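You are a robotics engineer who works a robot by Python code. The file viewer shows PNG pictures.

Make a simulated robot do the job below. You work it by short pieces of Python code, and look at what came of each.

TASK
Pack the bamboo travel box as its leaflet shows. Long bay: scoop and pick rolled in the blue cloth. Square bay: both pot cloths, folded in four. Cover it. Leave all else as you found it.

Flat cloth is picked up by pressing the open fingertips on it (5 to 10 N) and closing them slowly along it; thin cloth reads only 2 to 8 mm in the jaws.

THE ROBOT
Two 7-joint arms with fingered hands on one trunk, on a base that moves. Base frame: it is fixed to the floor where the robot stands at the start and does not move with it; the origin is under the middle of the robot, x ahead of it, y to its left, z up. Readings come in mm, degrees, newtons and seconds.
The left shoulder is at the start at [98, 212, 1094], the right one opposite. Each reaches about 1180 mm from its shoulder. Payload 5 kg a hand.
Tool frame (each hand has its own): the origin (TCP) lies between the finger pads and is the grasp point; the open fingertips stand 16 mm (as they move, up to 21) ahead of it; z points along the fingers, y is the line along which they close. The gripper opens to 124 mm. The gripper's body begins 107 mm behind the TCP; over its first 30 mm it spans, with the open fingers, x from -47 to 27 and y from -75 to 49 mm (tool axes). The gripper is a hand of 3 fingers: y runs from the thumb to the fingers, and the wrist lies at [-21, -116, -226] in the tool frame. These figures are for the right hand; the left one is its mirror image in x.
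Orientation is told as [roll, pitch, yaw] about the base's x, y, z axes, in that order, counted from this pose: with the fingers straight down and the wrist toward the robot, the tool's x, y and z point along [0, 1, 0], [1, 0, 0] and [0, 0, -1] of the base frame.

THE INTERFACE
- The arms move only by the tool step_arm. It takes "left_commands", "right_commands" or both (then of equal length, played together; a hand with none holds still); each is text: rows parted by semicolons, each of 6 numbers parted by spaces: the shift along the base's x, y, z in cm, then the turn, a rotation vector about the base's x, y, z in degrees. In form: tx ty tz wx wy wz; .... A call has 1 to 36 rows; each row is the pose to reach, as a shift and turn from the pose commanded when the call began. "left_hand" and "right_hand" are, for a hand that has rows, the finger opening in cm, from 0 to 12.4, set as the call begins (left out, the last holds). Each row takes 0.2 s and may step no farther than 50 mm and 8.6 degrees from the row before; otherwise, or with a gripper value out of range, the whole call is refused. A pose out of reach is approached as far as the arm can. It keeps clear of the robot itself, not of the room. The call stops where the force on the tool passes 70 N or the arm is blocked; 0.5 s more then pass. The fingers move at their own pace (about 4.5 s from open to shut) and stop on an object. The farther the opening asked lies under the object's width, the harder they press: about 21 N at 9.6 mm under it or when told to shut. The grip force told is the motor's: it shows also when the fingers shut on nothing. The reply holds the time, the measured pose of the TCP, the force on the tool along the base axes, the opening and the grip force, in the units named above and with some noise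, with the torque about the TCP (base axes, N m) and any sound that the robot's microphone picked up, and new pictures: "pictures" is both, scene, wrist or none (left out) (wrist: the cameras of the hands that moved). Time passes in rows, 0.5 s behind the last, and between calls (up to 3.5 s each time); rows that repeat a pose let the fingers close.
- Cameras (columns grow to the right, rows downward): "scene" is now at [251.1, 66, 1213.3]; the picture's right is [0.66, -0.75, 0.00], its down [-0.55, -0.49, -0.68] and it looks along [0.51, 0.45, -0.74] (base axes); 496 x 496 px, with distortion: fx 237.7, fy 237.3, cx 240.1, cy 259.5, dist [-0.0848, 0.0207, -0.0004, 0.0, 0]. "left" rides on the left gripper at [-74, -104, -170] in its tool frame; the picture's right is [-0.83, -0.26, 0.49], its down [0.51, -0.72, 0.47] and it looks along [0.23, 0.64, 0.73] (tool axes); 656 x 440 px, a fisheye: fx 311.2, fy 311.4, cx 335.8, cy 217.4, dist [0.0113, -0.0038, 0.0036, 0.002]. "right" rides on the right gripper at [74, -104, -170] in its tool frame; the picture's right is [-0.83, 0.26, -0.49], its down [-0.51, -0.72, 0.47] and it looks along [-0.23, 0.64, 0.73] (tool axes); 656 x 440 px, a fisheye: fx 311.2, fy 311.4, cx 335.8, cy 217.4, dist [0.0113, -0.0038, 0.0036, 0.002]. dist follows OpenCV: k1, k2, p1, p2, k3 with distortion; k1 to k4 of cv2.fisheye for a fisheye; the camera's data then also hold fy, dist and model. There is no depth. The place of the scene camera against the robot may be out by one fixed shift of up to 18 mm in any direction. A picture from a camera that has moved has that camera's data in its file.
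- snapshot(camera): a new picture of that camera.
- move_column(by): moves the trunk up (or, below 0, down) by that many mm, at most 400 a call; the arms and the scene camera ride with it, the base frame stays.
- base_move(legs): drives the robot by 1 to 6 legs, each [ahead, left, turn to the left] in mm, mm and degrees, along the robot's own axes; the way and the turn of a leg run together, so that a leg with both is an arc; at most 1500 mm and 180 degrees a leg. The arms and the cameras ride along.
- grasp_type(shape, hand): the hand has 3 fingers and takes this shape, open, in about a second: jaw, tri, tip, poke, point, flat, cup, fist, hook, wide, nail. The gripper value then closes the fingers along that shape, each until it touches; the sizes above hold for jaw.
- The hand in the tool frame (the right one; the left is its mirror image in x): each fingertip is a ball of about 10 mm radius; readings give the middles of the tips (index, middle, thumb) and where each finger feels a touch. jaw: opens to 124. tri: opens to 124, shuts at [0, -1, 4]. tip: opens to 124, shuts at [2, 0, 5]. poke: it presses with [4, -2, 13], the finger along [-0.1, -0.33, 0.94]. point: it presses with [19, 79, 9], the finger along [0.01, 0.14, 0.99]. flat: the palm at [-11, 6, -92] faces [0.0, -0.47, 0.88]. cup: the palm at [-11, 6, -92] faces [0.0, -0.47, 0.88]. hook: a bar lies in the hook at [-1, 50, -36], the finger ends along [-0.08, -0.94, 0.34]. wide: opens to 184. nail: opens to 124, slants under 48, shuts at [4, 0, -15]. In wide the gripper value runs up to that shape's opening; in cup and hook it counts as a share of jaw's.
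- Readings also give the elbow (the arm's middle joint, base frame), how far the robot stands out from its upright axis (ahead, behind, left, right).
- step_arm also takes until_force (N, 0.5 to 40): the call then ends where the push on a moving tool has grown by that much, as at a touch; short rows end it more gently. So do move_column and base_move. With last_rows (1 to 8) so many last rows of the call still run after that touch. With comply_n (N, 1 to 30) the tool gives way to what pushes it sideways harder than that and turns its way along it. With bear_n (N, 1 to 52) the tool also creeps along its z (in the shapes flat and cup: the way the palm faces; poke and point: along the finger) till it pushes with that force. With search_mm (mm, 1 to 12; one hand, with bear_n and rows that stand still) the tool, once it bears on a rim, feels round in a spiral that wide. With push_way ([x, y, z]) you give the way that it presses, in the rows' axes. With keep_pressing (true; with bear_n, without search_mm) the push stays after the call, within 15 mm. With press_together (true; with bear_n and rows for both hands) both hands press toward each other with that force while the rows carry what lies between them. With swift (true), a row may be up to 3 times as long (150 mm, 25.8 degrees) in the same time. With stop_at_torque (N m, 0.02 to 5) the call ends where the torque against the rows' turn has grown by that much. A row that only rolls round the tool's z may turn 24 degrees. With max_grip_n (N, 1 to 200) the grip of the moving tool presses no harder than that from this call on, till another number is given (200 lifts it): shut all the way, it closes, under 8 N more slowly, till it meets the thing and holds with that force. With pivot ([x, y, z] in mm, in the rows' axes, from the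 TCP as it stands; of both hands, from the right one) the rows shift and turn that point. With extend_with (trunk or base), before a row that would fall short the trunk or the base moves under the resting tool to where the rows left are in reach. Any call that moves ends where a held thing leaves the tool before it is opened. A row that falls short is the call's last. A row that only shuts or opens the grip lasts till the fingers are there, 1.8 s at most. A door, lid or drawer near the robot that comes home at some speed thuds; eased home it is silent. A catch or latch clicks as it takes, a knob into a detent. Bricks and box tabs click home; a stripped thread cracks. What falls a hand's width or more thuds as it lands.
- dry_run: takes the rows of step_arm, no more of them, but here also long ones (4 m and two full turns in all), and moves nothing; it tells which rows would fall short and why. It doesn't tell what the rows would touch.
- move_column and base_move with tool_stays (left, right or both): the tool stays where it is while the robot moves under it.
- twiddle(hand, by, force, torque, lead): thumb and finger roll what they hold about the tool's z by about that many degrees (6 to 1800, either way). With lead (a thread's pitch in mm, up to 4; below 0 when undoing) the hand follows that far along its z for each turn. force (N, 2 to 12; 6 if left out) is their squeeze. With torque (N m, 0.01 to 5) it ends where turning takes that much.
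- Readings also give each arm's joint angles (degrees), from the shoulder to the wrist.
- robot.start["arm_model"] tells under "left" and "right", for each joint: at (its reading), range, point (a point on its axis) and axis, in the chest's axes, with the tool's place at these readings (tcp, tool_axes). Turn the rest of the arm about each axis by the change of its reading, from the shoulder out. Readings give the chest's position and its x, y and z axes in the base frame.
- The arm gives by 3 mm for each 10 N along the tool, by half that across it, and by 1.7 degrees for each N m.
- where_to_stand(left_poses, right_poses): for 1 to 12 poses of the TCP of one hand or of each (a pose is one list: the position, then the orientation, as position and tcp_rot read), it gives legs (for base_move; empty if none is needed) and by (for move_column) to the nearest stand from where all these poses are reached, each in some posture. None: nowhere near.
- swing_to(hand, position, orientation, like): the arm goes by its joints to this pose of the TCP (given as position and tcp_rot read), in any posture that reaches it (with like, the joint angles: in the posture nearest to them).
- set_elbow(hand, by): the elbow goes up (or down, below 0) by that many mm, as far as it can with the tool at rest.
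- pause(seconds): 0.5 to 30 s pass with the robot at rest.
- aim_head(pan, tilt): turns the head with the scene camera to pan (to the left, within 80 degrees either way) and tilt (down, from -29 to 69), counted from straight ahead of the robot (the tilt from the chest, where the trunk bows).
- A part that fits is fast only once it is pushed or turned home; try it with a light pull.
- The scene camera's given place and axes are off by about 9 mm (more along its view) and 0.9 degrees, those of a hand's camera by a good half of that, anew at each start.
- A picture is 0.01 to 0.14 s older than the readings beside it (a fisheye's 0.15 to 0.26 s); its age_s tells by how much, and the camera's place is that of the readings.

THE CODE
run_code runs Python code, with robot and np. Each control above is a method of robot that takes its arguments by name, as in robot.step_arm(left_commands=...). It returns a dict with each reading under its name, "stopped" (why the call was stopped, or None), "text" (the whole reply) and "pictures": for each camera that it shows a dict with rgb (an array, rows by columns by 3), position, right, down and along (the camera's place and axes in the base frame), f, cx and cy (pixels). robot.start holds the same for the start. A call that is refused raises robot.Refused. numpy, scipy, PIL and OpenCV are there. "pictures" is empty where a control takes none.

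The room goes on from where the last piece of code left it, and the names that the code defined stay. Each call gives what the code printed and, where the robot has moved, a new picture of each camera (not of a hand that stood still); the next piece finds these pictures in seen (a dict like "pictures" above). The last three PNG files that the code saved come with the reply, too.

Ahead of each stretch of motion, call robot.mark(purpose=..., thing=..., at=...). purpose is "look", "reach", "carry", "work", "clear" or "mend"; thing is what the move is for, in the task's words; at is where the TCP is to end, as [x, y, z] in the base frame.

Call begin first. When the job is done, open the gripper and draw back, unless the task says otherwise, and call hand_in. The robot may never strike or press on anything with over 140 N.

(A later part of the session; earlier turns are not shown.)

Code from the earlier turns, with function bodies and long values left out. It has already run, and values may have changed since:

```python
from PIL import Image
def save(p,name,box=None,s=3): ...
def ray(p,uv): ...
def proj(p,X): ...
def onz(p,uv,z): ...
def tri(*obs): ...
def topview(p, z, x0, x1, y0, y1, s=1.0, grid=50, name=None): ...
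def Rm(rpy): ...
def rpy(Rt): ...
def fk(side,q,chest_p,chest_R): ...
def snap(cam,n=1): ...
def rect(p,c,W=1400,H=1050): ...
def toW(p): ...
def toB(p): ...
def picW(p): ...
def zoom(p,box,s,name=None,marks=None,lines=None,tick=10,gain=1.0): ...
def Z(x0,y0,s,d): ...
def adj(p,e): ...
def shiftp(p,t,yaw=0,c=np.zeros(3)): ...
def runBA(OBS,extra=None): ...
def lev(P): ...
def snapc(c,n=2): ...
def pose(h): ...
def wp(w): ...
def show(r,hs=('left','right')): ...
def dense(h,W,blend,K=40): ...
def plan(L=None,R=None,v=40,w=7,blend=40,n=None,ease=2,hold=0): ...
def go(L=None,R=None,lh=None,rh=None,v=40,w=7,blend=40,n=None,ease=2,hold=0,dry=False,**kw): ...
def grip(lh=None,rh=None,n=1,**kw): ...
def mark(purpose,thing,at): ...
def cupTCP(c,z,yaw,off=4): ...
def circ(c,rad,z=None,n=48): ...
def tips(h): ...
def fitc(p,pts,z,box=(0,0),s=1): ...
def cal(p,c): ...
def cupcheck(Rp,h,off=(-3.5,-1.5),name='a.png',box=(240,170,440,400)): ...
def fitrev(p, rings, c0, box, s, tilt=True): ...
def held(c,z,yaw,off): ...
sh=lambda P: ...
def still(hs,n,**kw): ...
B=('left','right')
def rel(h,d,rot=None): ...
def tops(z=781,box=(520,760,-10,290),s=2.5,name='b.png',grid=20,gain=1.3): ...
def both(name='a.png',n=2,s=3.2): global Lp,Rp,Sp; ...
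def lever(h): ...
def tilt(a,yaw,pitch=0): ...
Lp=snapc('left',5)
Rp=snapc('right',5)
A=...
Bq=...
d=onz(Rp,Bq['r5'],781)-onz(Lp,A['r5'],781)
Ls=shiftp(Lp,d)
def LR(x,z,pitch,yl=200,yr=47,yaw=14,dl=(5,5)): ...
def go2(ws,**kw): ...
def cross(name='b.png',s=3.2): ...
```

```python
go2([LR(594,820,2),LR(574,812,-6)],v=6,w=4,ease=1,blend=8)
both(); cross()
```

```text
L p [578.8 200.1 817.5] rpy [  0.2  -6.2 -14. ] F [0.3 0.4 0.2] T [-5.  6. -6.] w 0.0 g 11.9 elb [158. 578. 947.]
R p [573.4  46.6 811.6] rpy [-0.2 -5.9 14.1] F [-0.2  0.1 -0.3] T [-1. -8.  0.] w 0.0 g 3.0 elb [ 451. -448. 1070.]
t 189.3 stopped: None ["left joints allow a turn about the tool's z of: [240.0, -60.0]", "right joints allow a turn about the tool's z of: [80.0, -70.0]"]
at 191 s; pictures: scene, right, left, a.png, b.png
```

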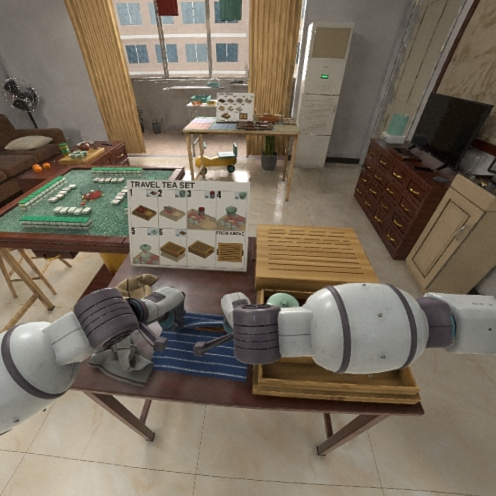

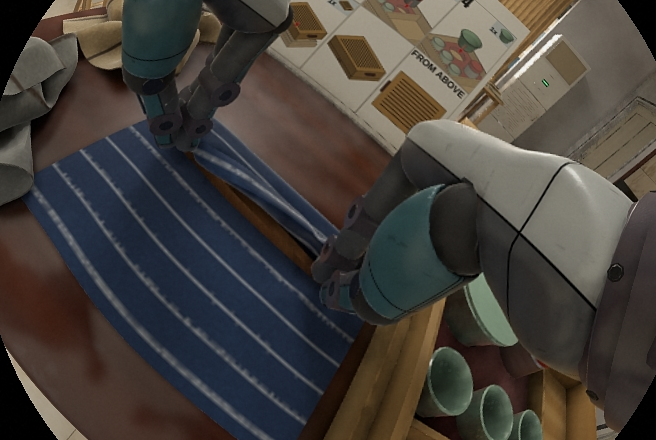

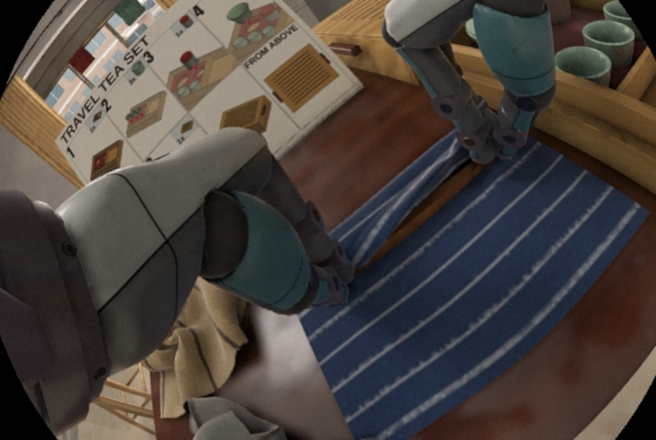

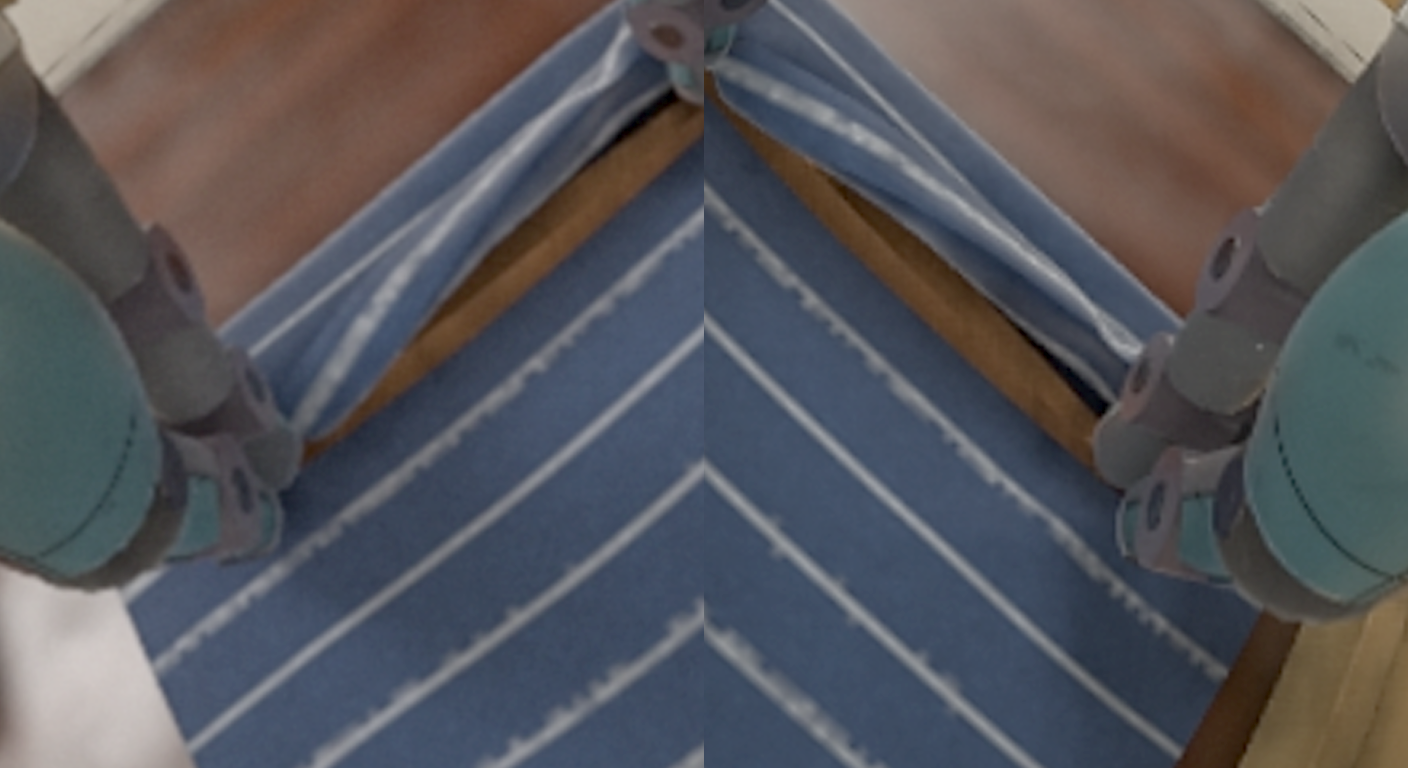

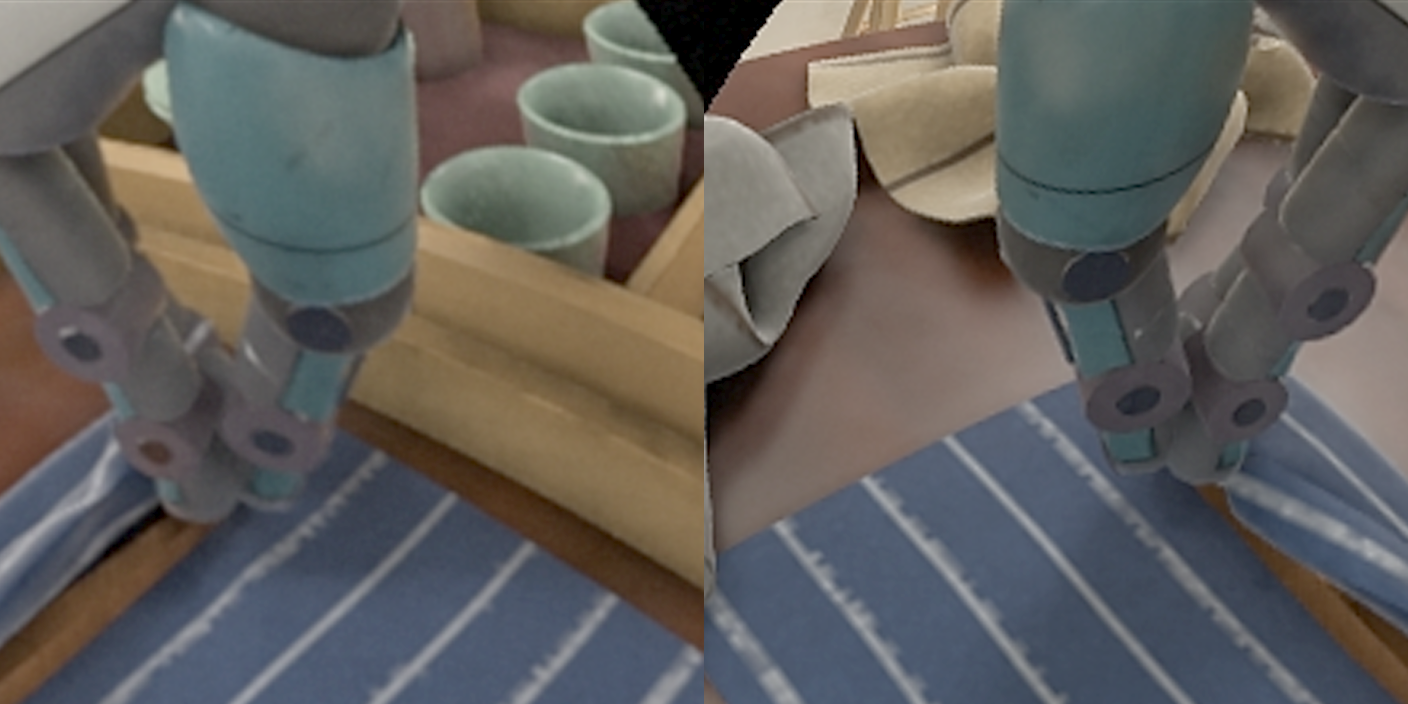

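```python
go(R=[[578,50,838,0,0,14],[628,68,842,0,14,20],[634,68,814,0,17,20]],v=[14,20,12],blend=14,rh=34)
both(); cross()
Ls=shiftp(Lp,[-7,-4,-3])
zoom(Lp,(330,90,520,280),6,'a.png',gain=1.7);
```

```text
R p [634.4  68.3 813.8] rpy [-0.2 16.9 20.2] F [-0.5  0.5  0.5] T [-9. -9. -2.] w 33.3 g 0.1 elb [ 494. -394. 1110.]
t 194.8 stopped: None ["right joints allow a turn about the tool's z of: [140.0, -210.0]"]
at 196 s; pictures: scene, right, b.png, a.png
```

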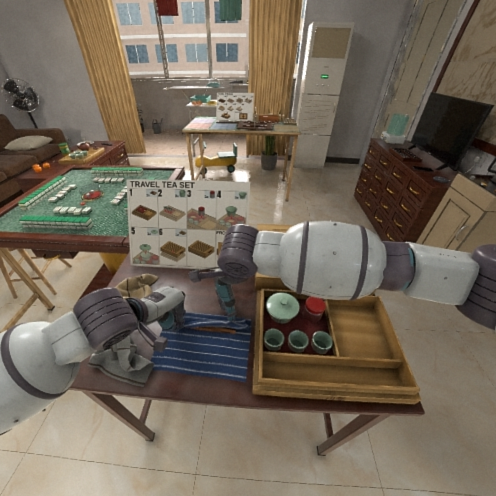

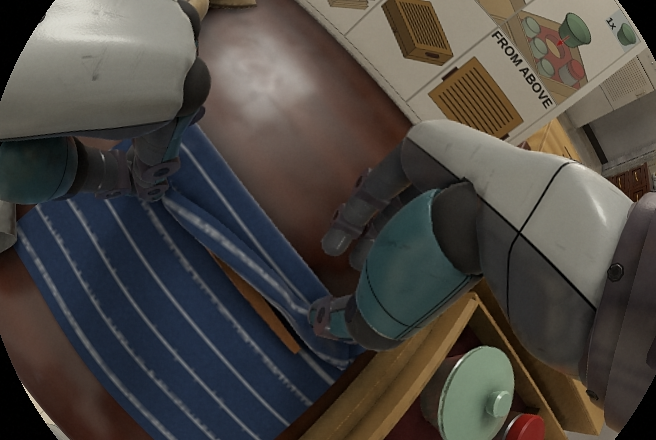

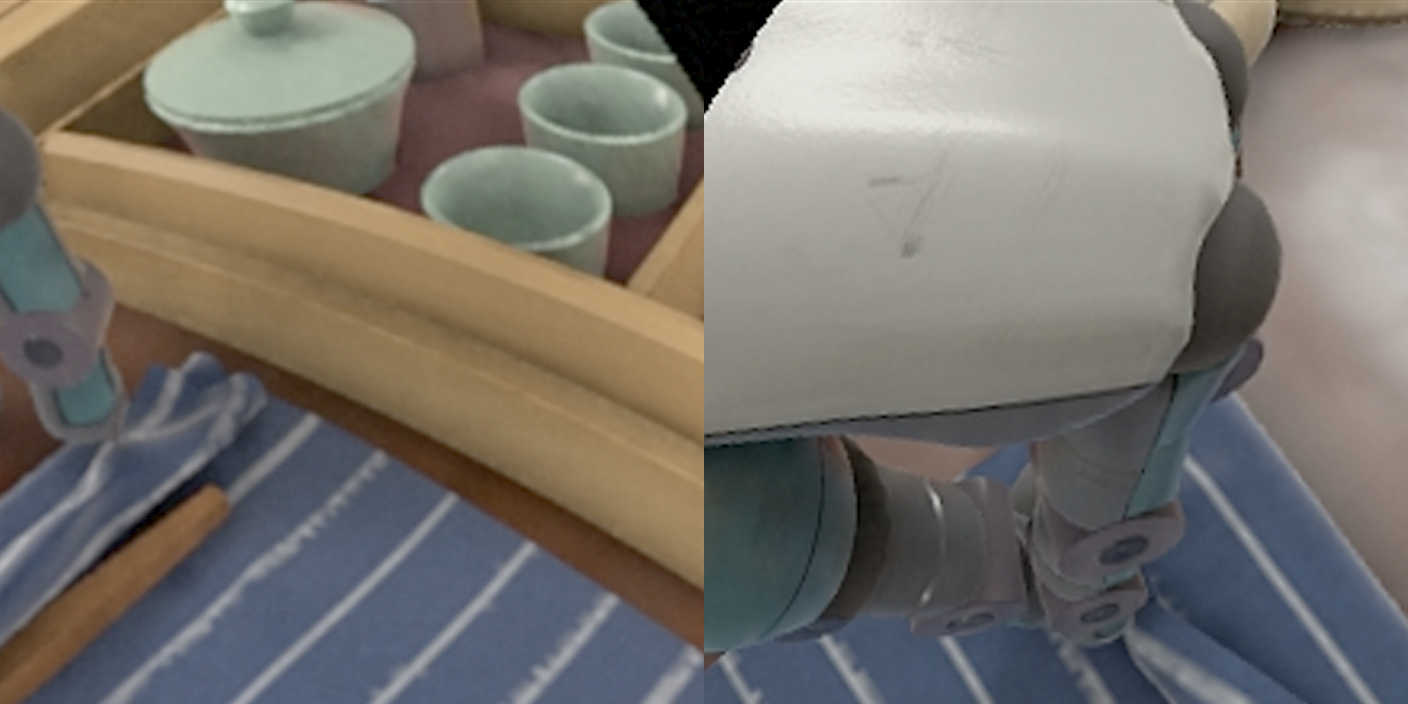

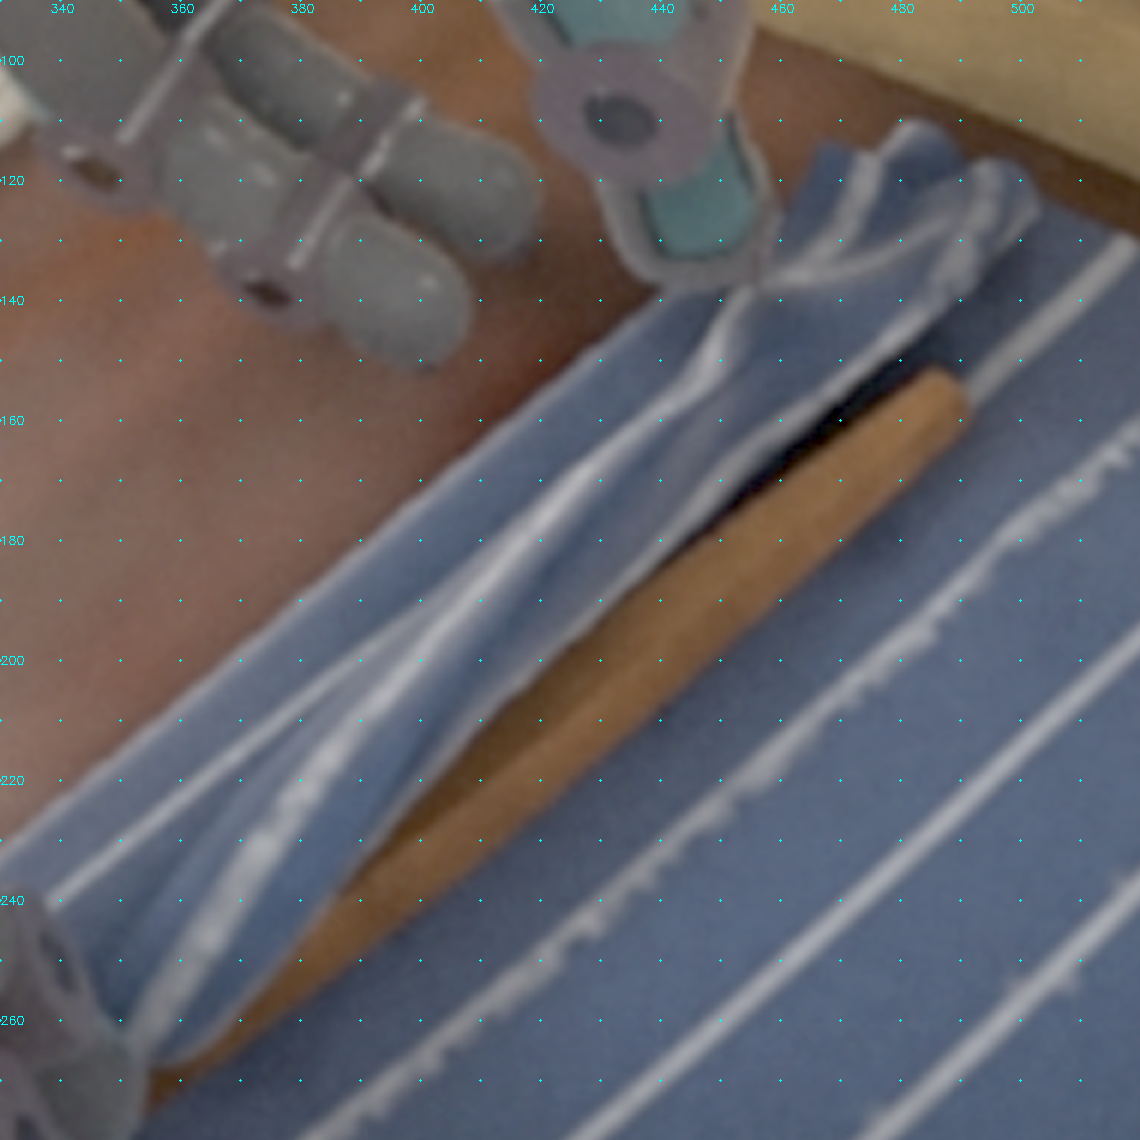

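```python
go(R=[[625,66,819,0,20,18],[556,60,820,0,20,14]],v=8,ease=1,blend=5)
mark('clear','blue cloth',[540,55,860])
go(L=[[560,201,818,0,4,-14]],n=5,ease=0.5,lh=30)
go(L=[[545,205,828,0,4,-14],[505,215,872,0,0,-14]],R=[[545,58,828,0,16,14],[505,45,868,0,0,14]],v=18,blend=10,lh=46,rh=46)
Lp=snapc('left',3);Rp=snapc('right',3);Sp=snapc('scene',3)
tops(z=786,box=(430,680,-10,290),name='a.png',gain=1.6)
```

```text
R p [556.5  59.8 820. ] rpy [ 0.2 20.  14. ] F [0.  0.6 0.4] T [-11.   0.   2.] w 33.3 g 0.0 elb [ 483. -409. 1099.]
t 201.0 stopped: None ["right joints allow a turn about the tool's z of: [130.0, -230.0]"]
L p [559.9 201.6 818.3] rpy [  0.    4.1 -13.9] F [ 0.5  0.2 -0.2] T [-6.  7. -3.] w 29.5 g 0.1 elb [186. 572. 950.]
t 202.3 stopped: None ["left joints allow a turn about the tool's z of: [230.0, -40.0]"]
L p [505.9 214.5 871.1] rpy [  0.2   0.1 -14.2] F [ 0.5  0.4 -0.3] T [-8.  6. -5.] w 44.9 g 0.0 elb [148. 613. 992.]
R p [505.   45.  868.2] rpy [ 0.1  0.4 13.7] F [-0.1  0.   0.1] T [-1. -2.  2.] w 46.2 g 0.0 elb [ 470. -440. 1106.]
t 204.2 stopped: None ["left joints allow a turn about the tool's z of: [240.0, -10.0]", "right joints allow a turn about the tool's z of: [70.0, -260.0]"]
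at 204 s; pictures: scene, right, left, a.png
```

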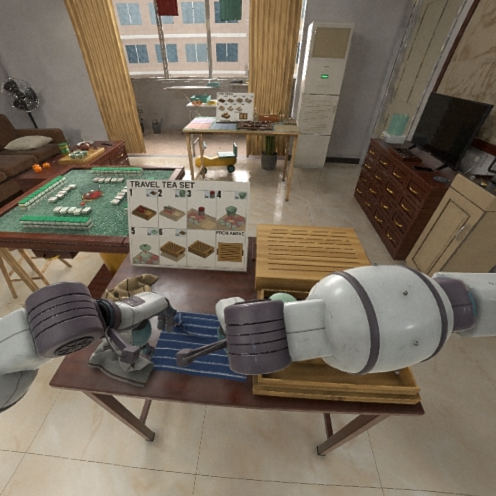

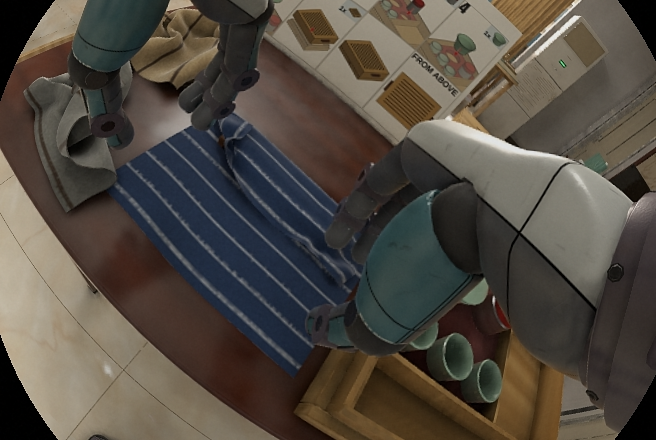

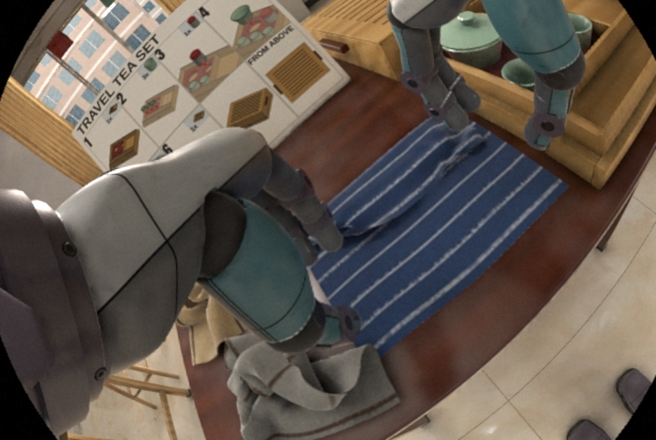

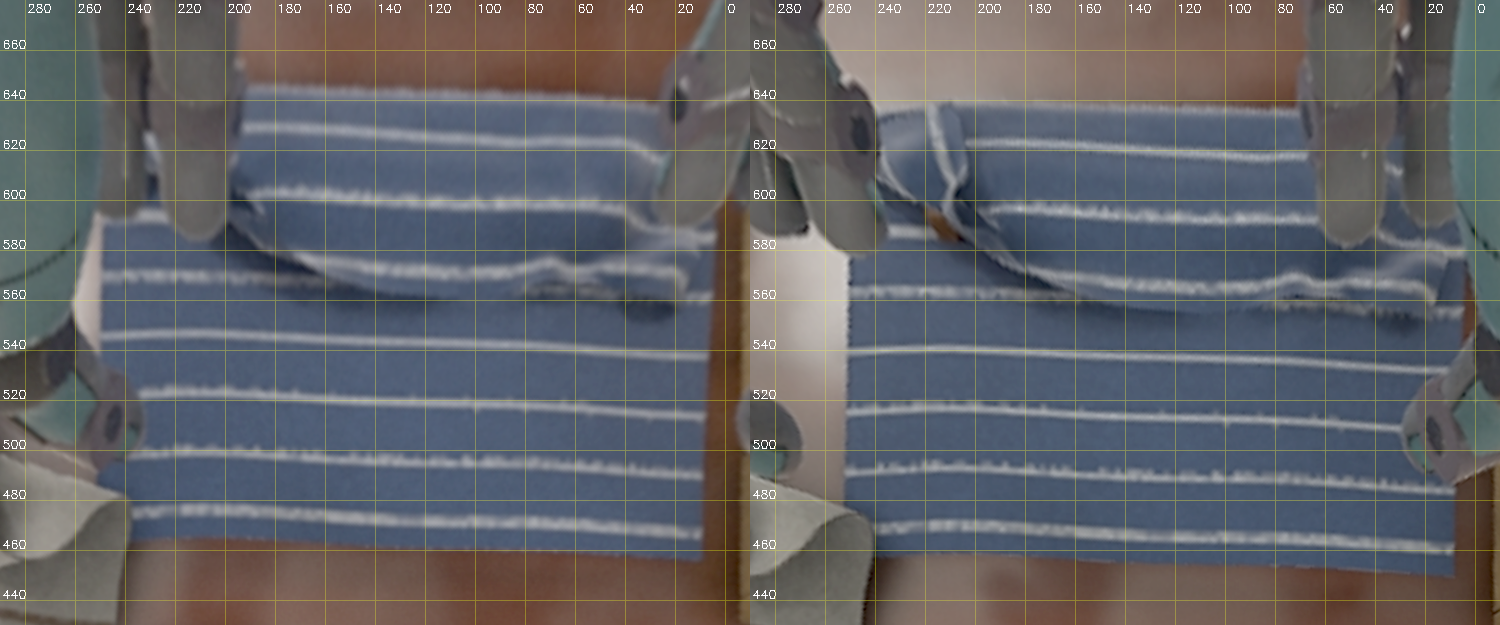

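```python
mark('work','blue cloth',[492,42,795])
go(L=[[504,203,806,0,0,-13]],R=[[492,42,800,0,0,13]],v=18,lh=42,rh=42)
still(B,5,bear_n=9); lever('left'); lever('right')
both()
```

```text
L p [503.3 202.3 806.2] rpy [ -0.2  -0.3 -12.8] F [0.2 0.4 0.2] T [-5.  6. -4.] w 42.9 g 0.1 elb [126. 595. 961.]
R p [491.   42.5 800.1] rpy [ 0.   0.  13.2] F [-0.2  0.2  0.1] T [-5. -2.  0.] w 42.8 g 0.0 elb [ 453. -440. 1065.]
t 205.8 stopped: None ["left joints allow a turn about the tool's z of: [240.0, -50.0]", "right joints allow a turn about the tool's z of: [70.0, -80.0]"]
L p [503.  202.5 799.6] rpy [ -0.2  -0.4 -12.9] F [ 1.   1.2 10.2] T [-3. 34. -5.] w 42.4 g 0.0 elb [123. 594. 959.]
R p [491.2  42.5 796.1] rpy [ 0.2 -0.3 13.2] F [ 0.2 -1.5 11.8] T [11. -5.  0.] w 41.9 g 0.2 elb [ 451. -441. 1061.]
t 207.4 stopped: None ['left_touch: [-, -, [-4.3, -36.7, 16.1]]', 'right_touch: [[13.5, 31.4, 16.1], -, [4.2, -37.2, 15.7]]', "left joints allow a turn about the tool's z of: [240.0, -50.0]", "right joints allow a turn about the tool's z of: [70.0, -80.0]"]
left Ftool [  1.4   0.7 -10.2] load centre y_t -33.3
right Ftool [ -1.4  -0.1 -11.8] load centre y_t 6.7
at 207 s; pictures: scene, right, left, a.png
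```

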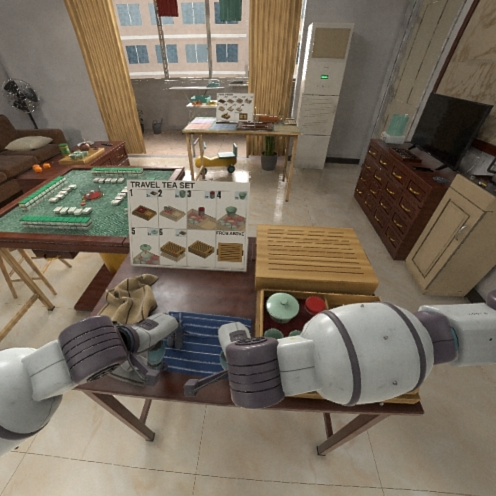

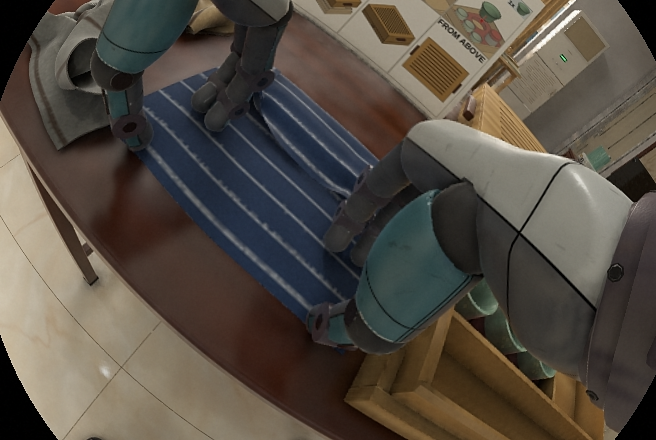

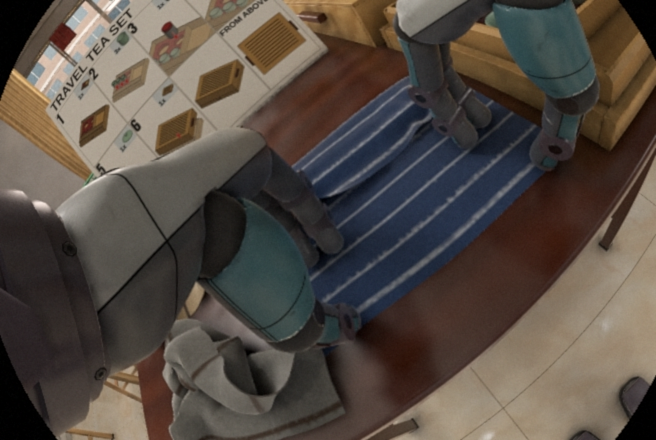

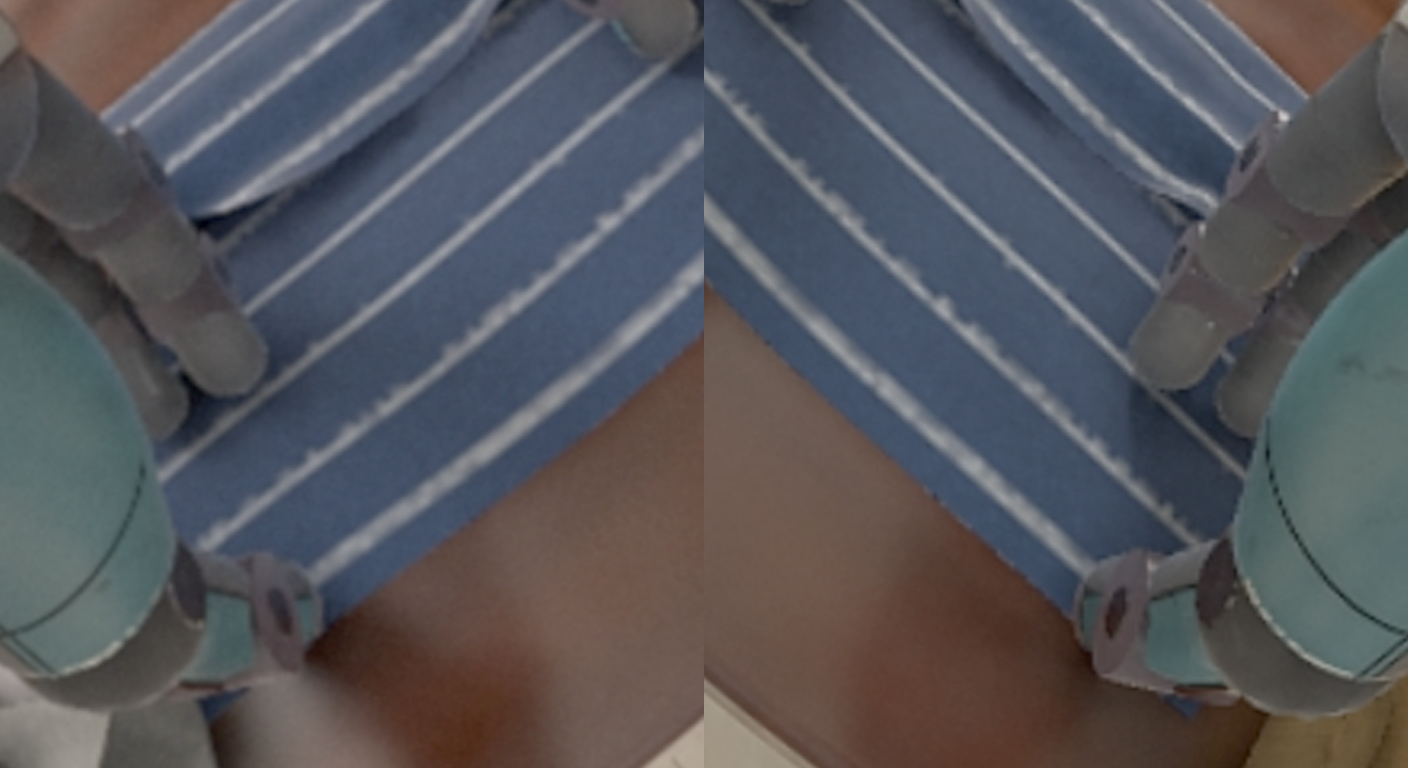

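```python
r=go(L=[rel('left',[15,-2,0],[0,0.4,0])],R=[rel('right',[15,2,0],[0,-0.2,0])],n=8,ease=0.5,hold=3,bear_n=9,lh=0,rh=0,max_grip_n=16)
both(); cross()
```

```text
L p [517.4 200.9 800.6] rpy [ -0.3   0.3 -13. ] F [-2.1  0.5  8.1] T [-3. 25. -4.] w 0.0 g 16.1 elb [136. 588. 953.]
R p [504.9  44.3 796.2] rpy [ 0.2 -0.1 13.3] F [-2.2 -0.4  6.2] T [-9.  1. -1.] w 0.0 g 16.0 elb [ 453. -441. 1064.]
t 210.1 stopped: None ['left_touch: [-, -, [-3.9, -17.6, 17.0]]', "left joints allow a turn about the tool's z of: [240.0, -50.0]", "right joints allow a turn about the tool's z of: [80.0, -80.0]"]
at 210 s; pictures: scene, right, left, a.png, b.png
```

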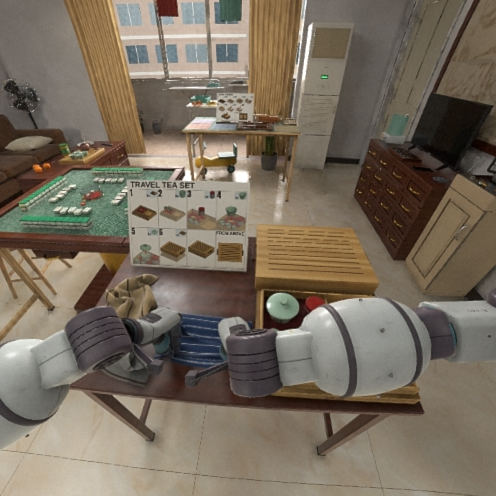

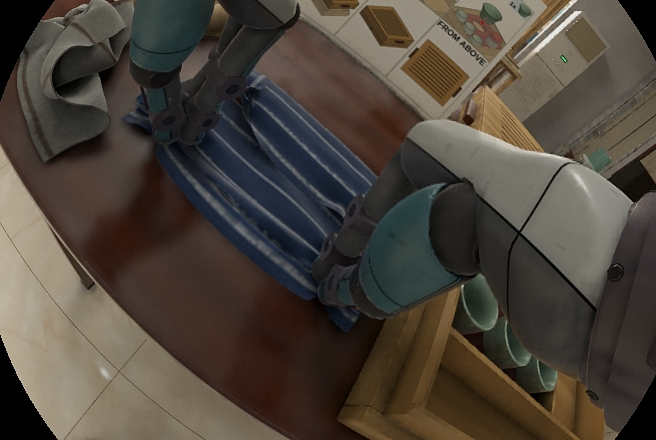

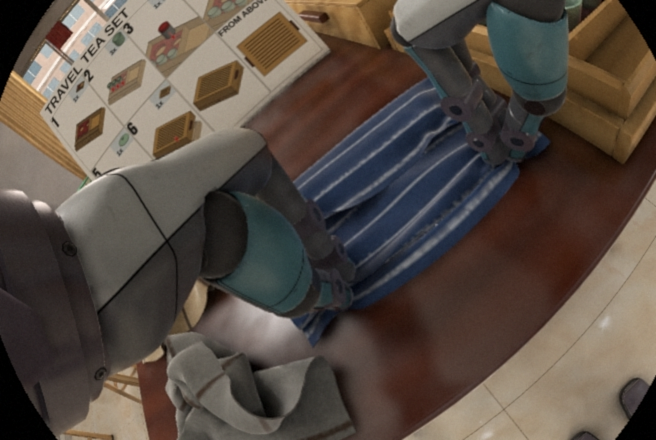

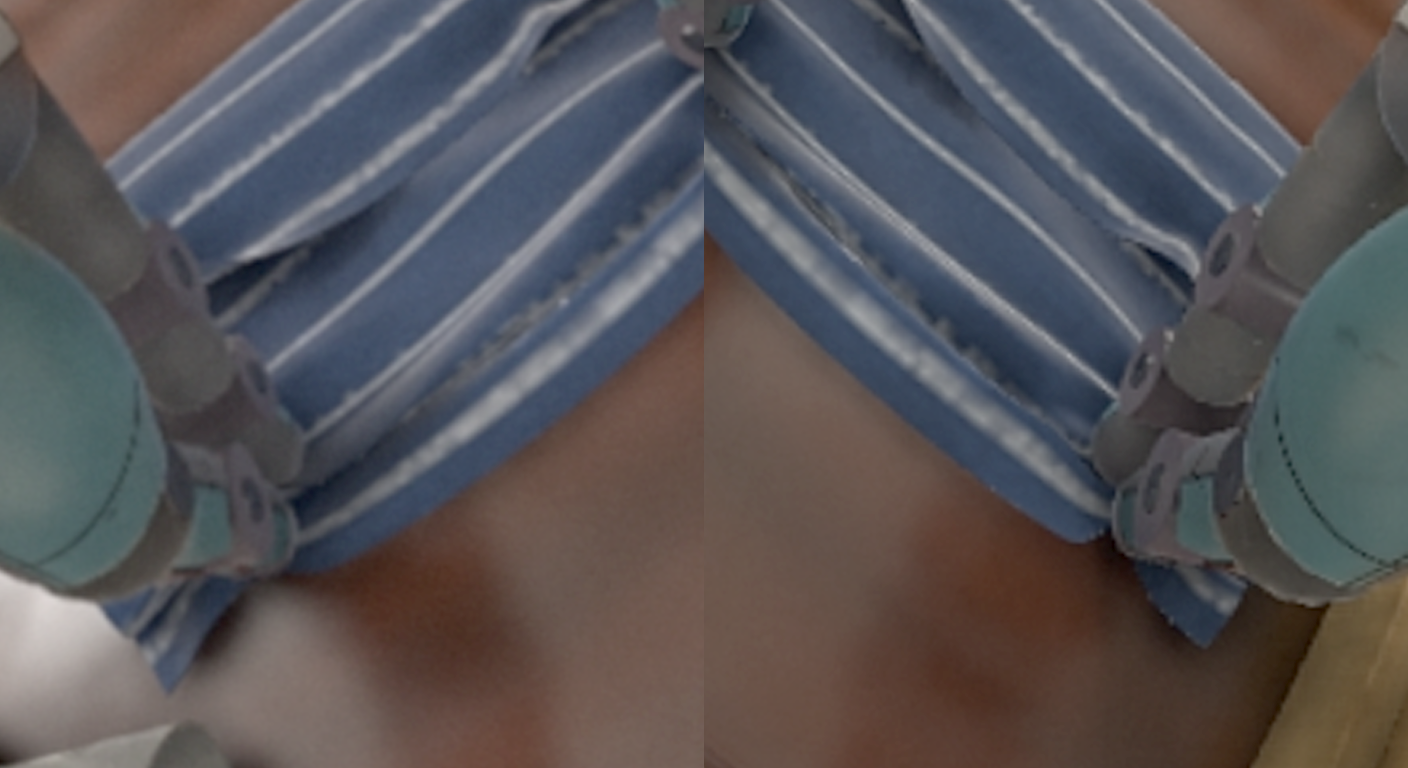

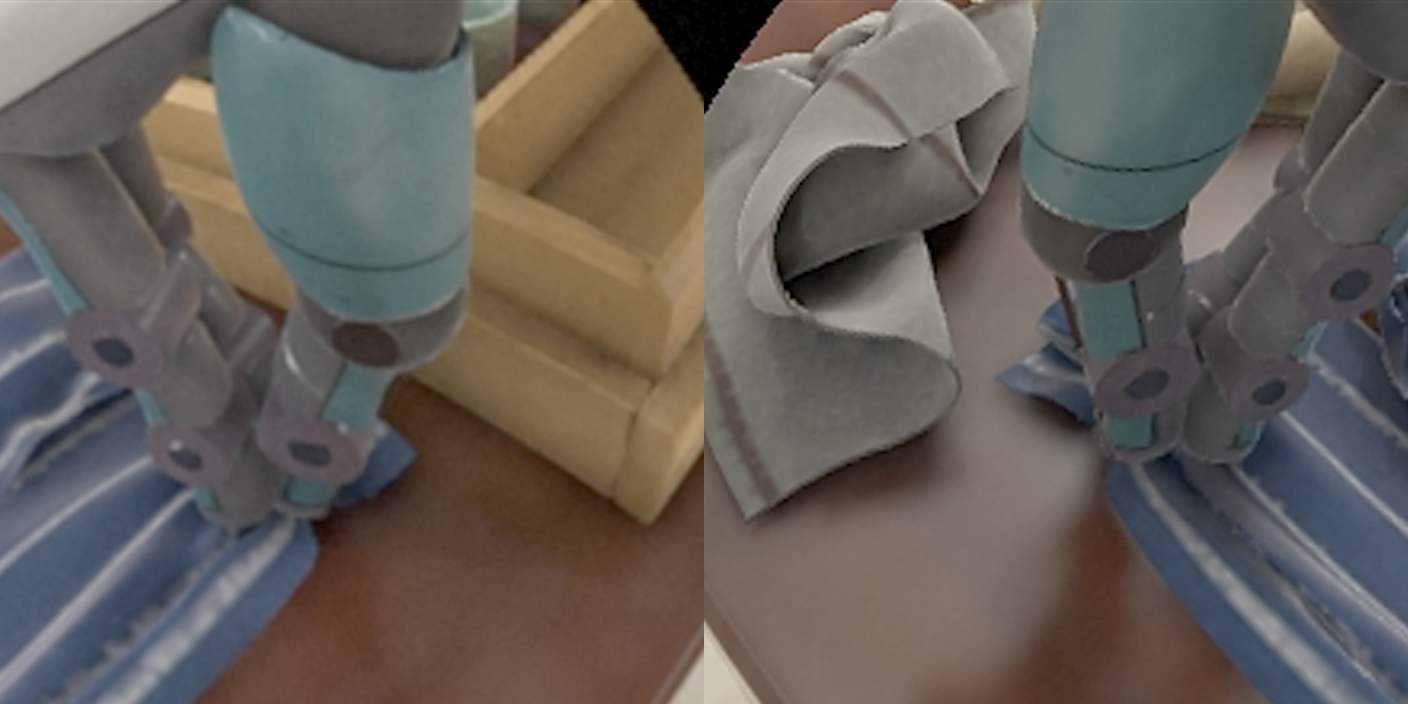

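```python
go(L=[rel('left',[4,0,20]),rel('left',[25,0,42],[0,8,0])],R=[rel('right',[4,0,20]),rel('right',[28,0,42],[0,8,0])],v=9,ease=1,blend=10)
both(); cross()
```

```text
L p [543.3 200.9 839. ] rpy [ -2.1   7.9 -13.2] F [ 0.5  0.2 -0.3] T [-7.  8. -3.] w 0.0 g 15.9 elb [193. 573. 953.]
R p [534.3  44.4 835.8] rpy [ 1.5  7.2 13.4] F [-0.4  0.3  0.2] T [-3. -5. -1.] w 0.0 g 2.6 elb [ 465. -445. 1099.]
t 212.2 stopped: None ["left joints allow a turn about the tool's z of: [230.0, -40.0]", "right joints allow a turn about the tool's z of: [90.0, -250.0]"]
at 214 s; pictures: scene, right, left, a.png, b.png
```

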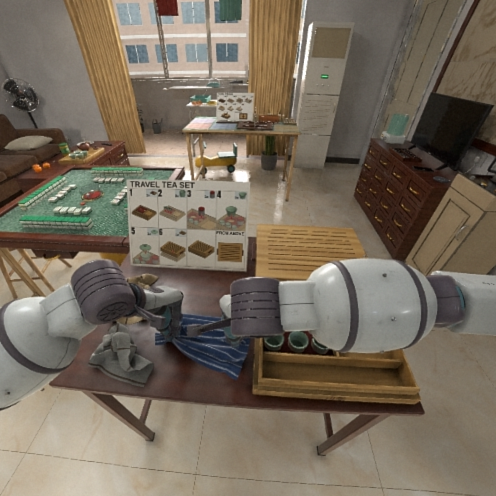

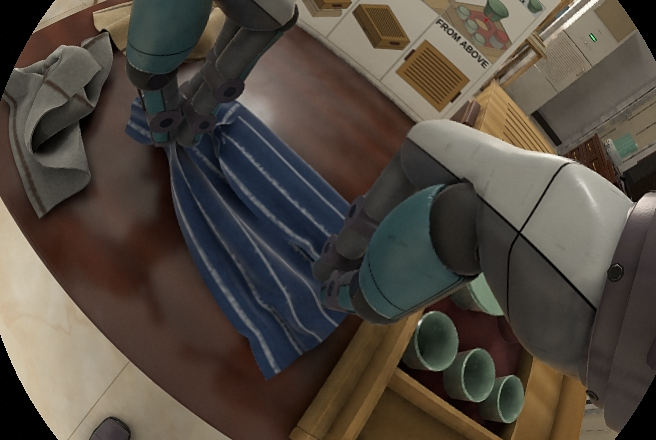

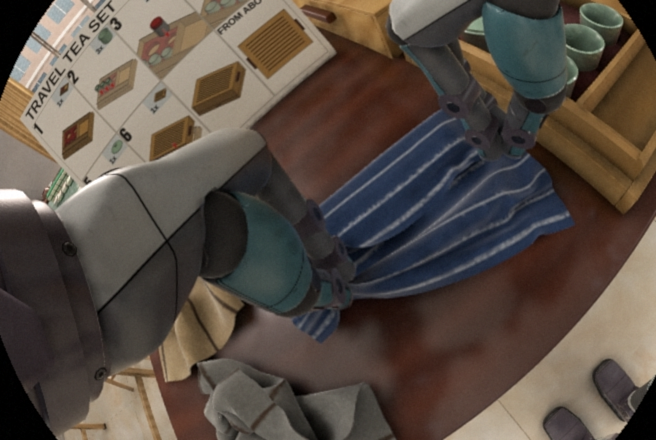

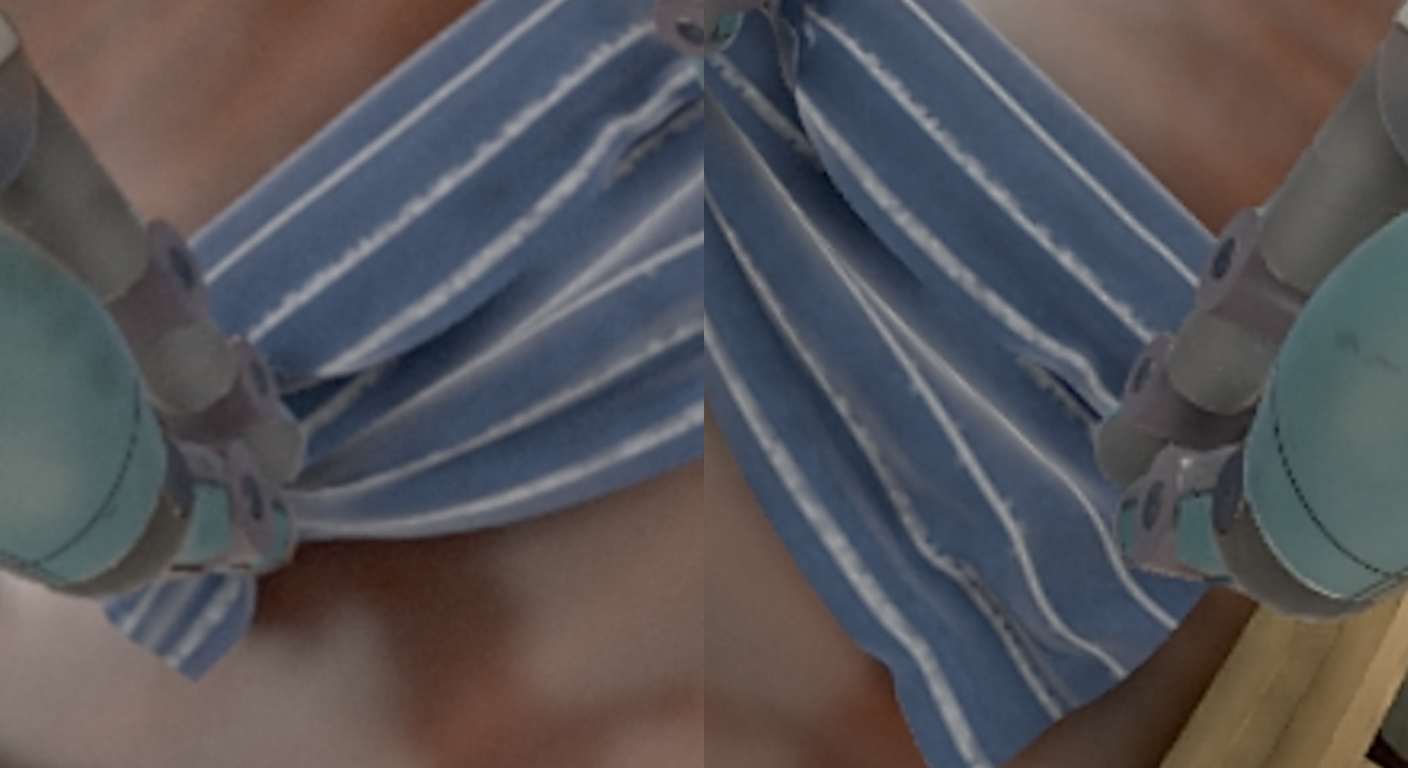

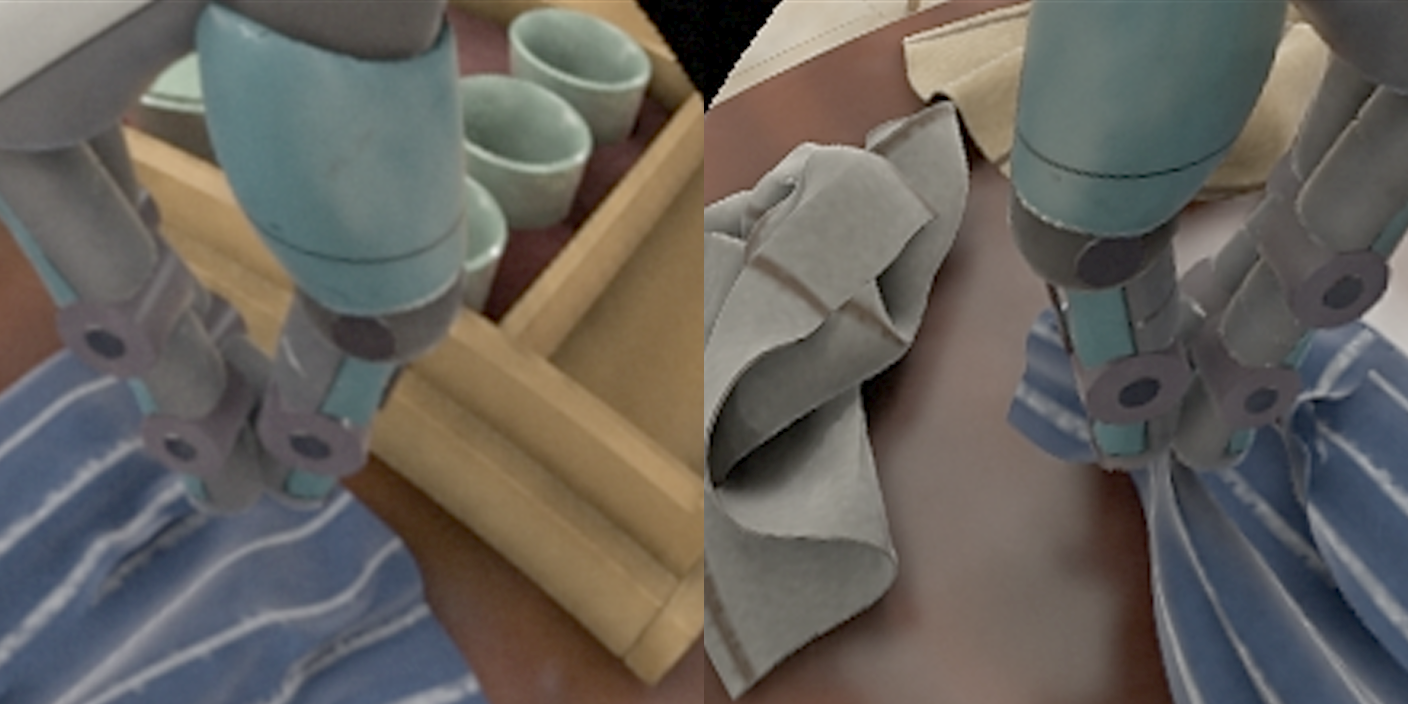

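```python
tops(z=783,box=(430,680,-30,270),name='a.png',gain=1.6)
```

```text
at 214 s; pictures: a.png
```

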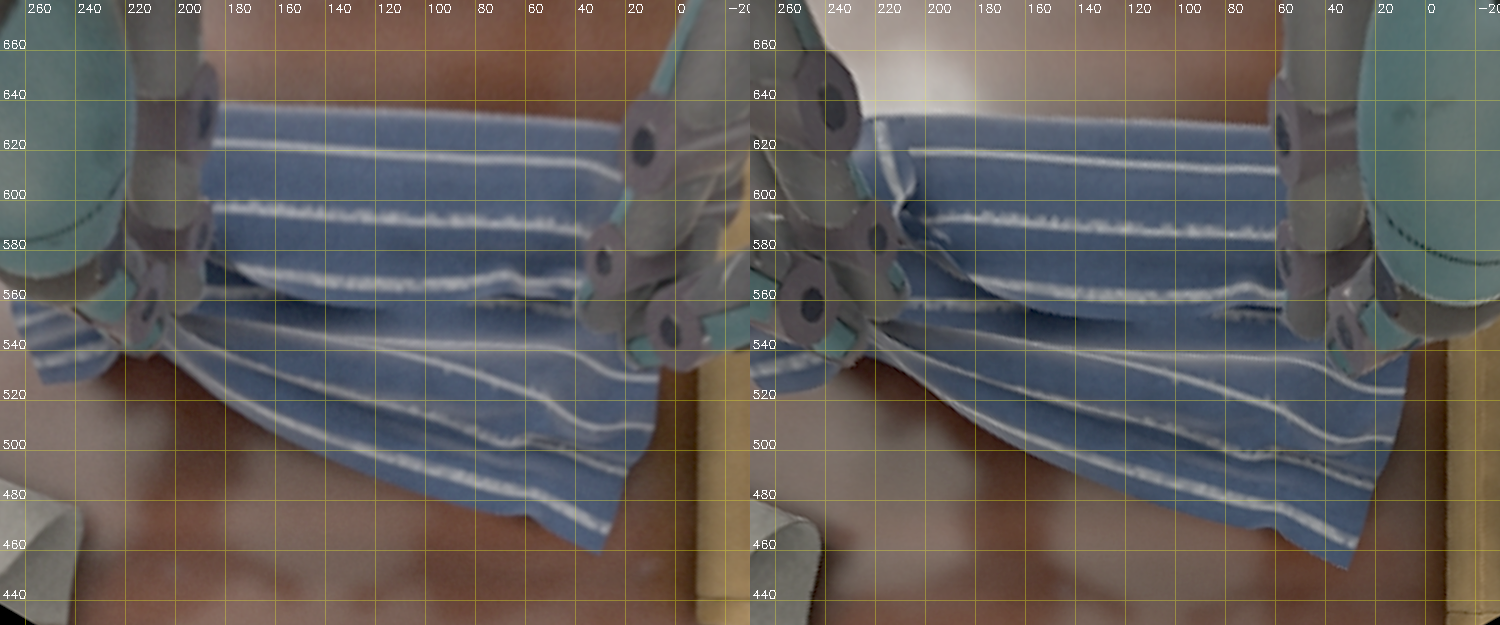

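```python
mark('mend','blue cloth',[507,56,796])
go(R=[[512,54,828,0,-0.8,13],[507,56,803,0,-0.8,13]],n=10,ease=1.5,blend=10,rh=54)
still(['right'],5,bear_n=9); e=lever('right')
r=go(R=[rel('right',[17,3,0])],n=10,ease=0.5,hold=3,bear_n=9,rh=0,max_grip_n=16)
go(R=[rel('right',[3,0,18]),rel('right',[14,-2,36],[0,6,0])],v=9,ease=1,blend=10)
both(); cross()
```

```text
R p [506.6  55.5 801.9] rpy [ 0.2 -0.5 12.9] F [-0.1  0.1 -0.1] T [-2. -3.  0.] w 54.6 g 0.0 elb [ 459. -429. 1064.]
t 216.3 stopped: None ["right joints allow a turn about the tool's z of: [50.0, -80.0]"]
R p [506.8  55.9 795.8] rpy [ 0.3 -0.2 12.9] F [ 0.4 -0.7 10.6] T [-11.  41.   4.] w 53.7 g 0.0 elb [ 457. -430. 1060.]
t 217.9 stopped: None ['right_touch: [-, -, [4.2, -43.3, 16.2]]', "right joints allow a turn about the tool's z of: [50.0, -80.0]"]
right Ftool [ -0.7   0.2 -10.6] load centre y_t -40.4
R p [523.3  59.5 796.8] rpy [ 0.3 -0.3 13. ] F [-2.5 -0.1  7.1] T [ 0. 15.  1.] w 0.0 g 16.0 elb [ 458. -428. 1062.]
t 220.9 stopped: None ['right_touch: [-, -, [3.6, -20.1, 16.0]]', "right joints allow a turn about the tool's z of: [50.0, -70.0]"]
R p [538.5  57.6 829.8] rpy [ 1.5  5.2 13.1] F [-0.2  0.2 -0.2] T [-1. -5.  0.] w 0.0 g 16.4 elb [ 468. -433. 1088.]
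t 222.6 stopped: None ["right joints allow a turn about the tool's z of: [50.0, -250.0]"]
at 223 s; pictures: scene, right, a.png, b.png
```

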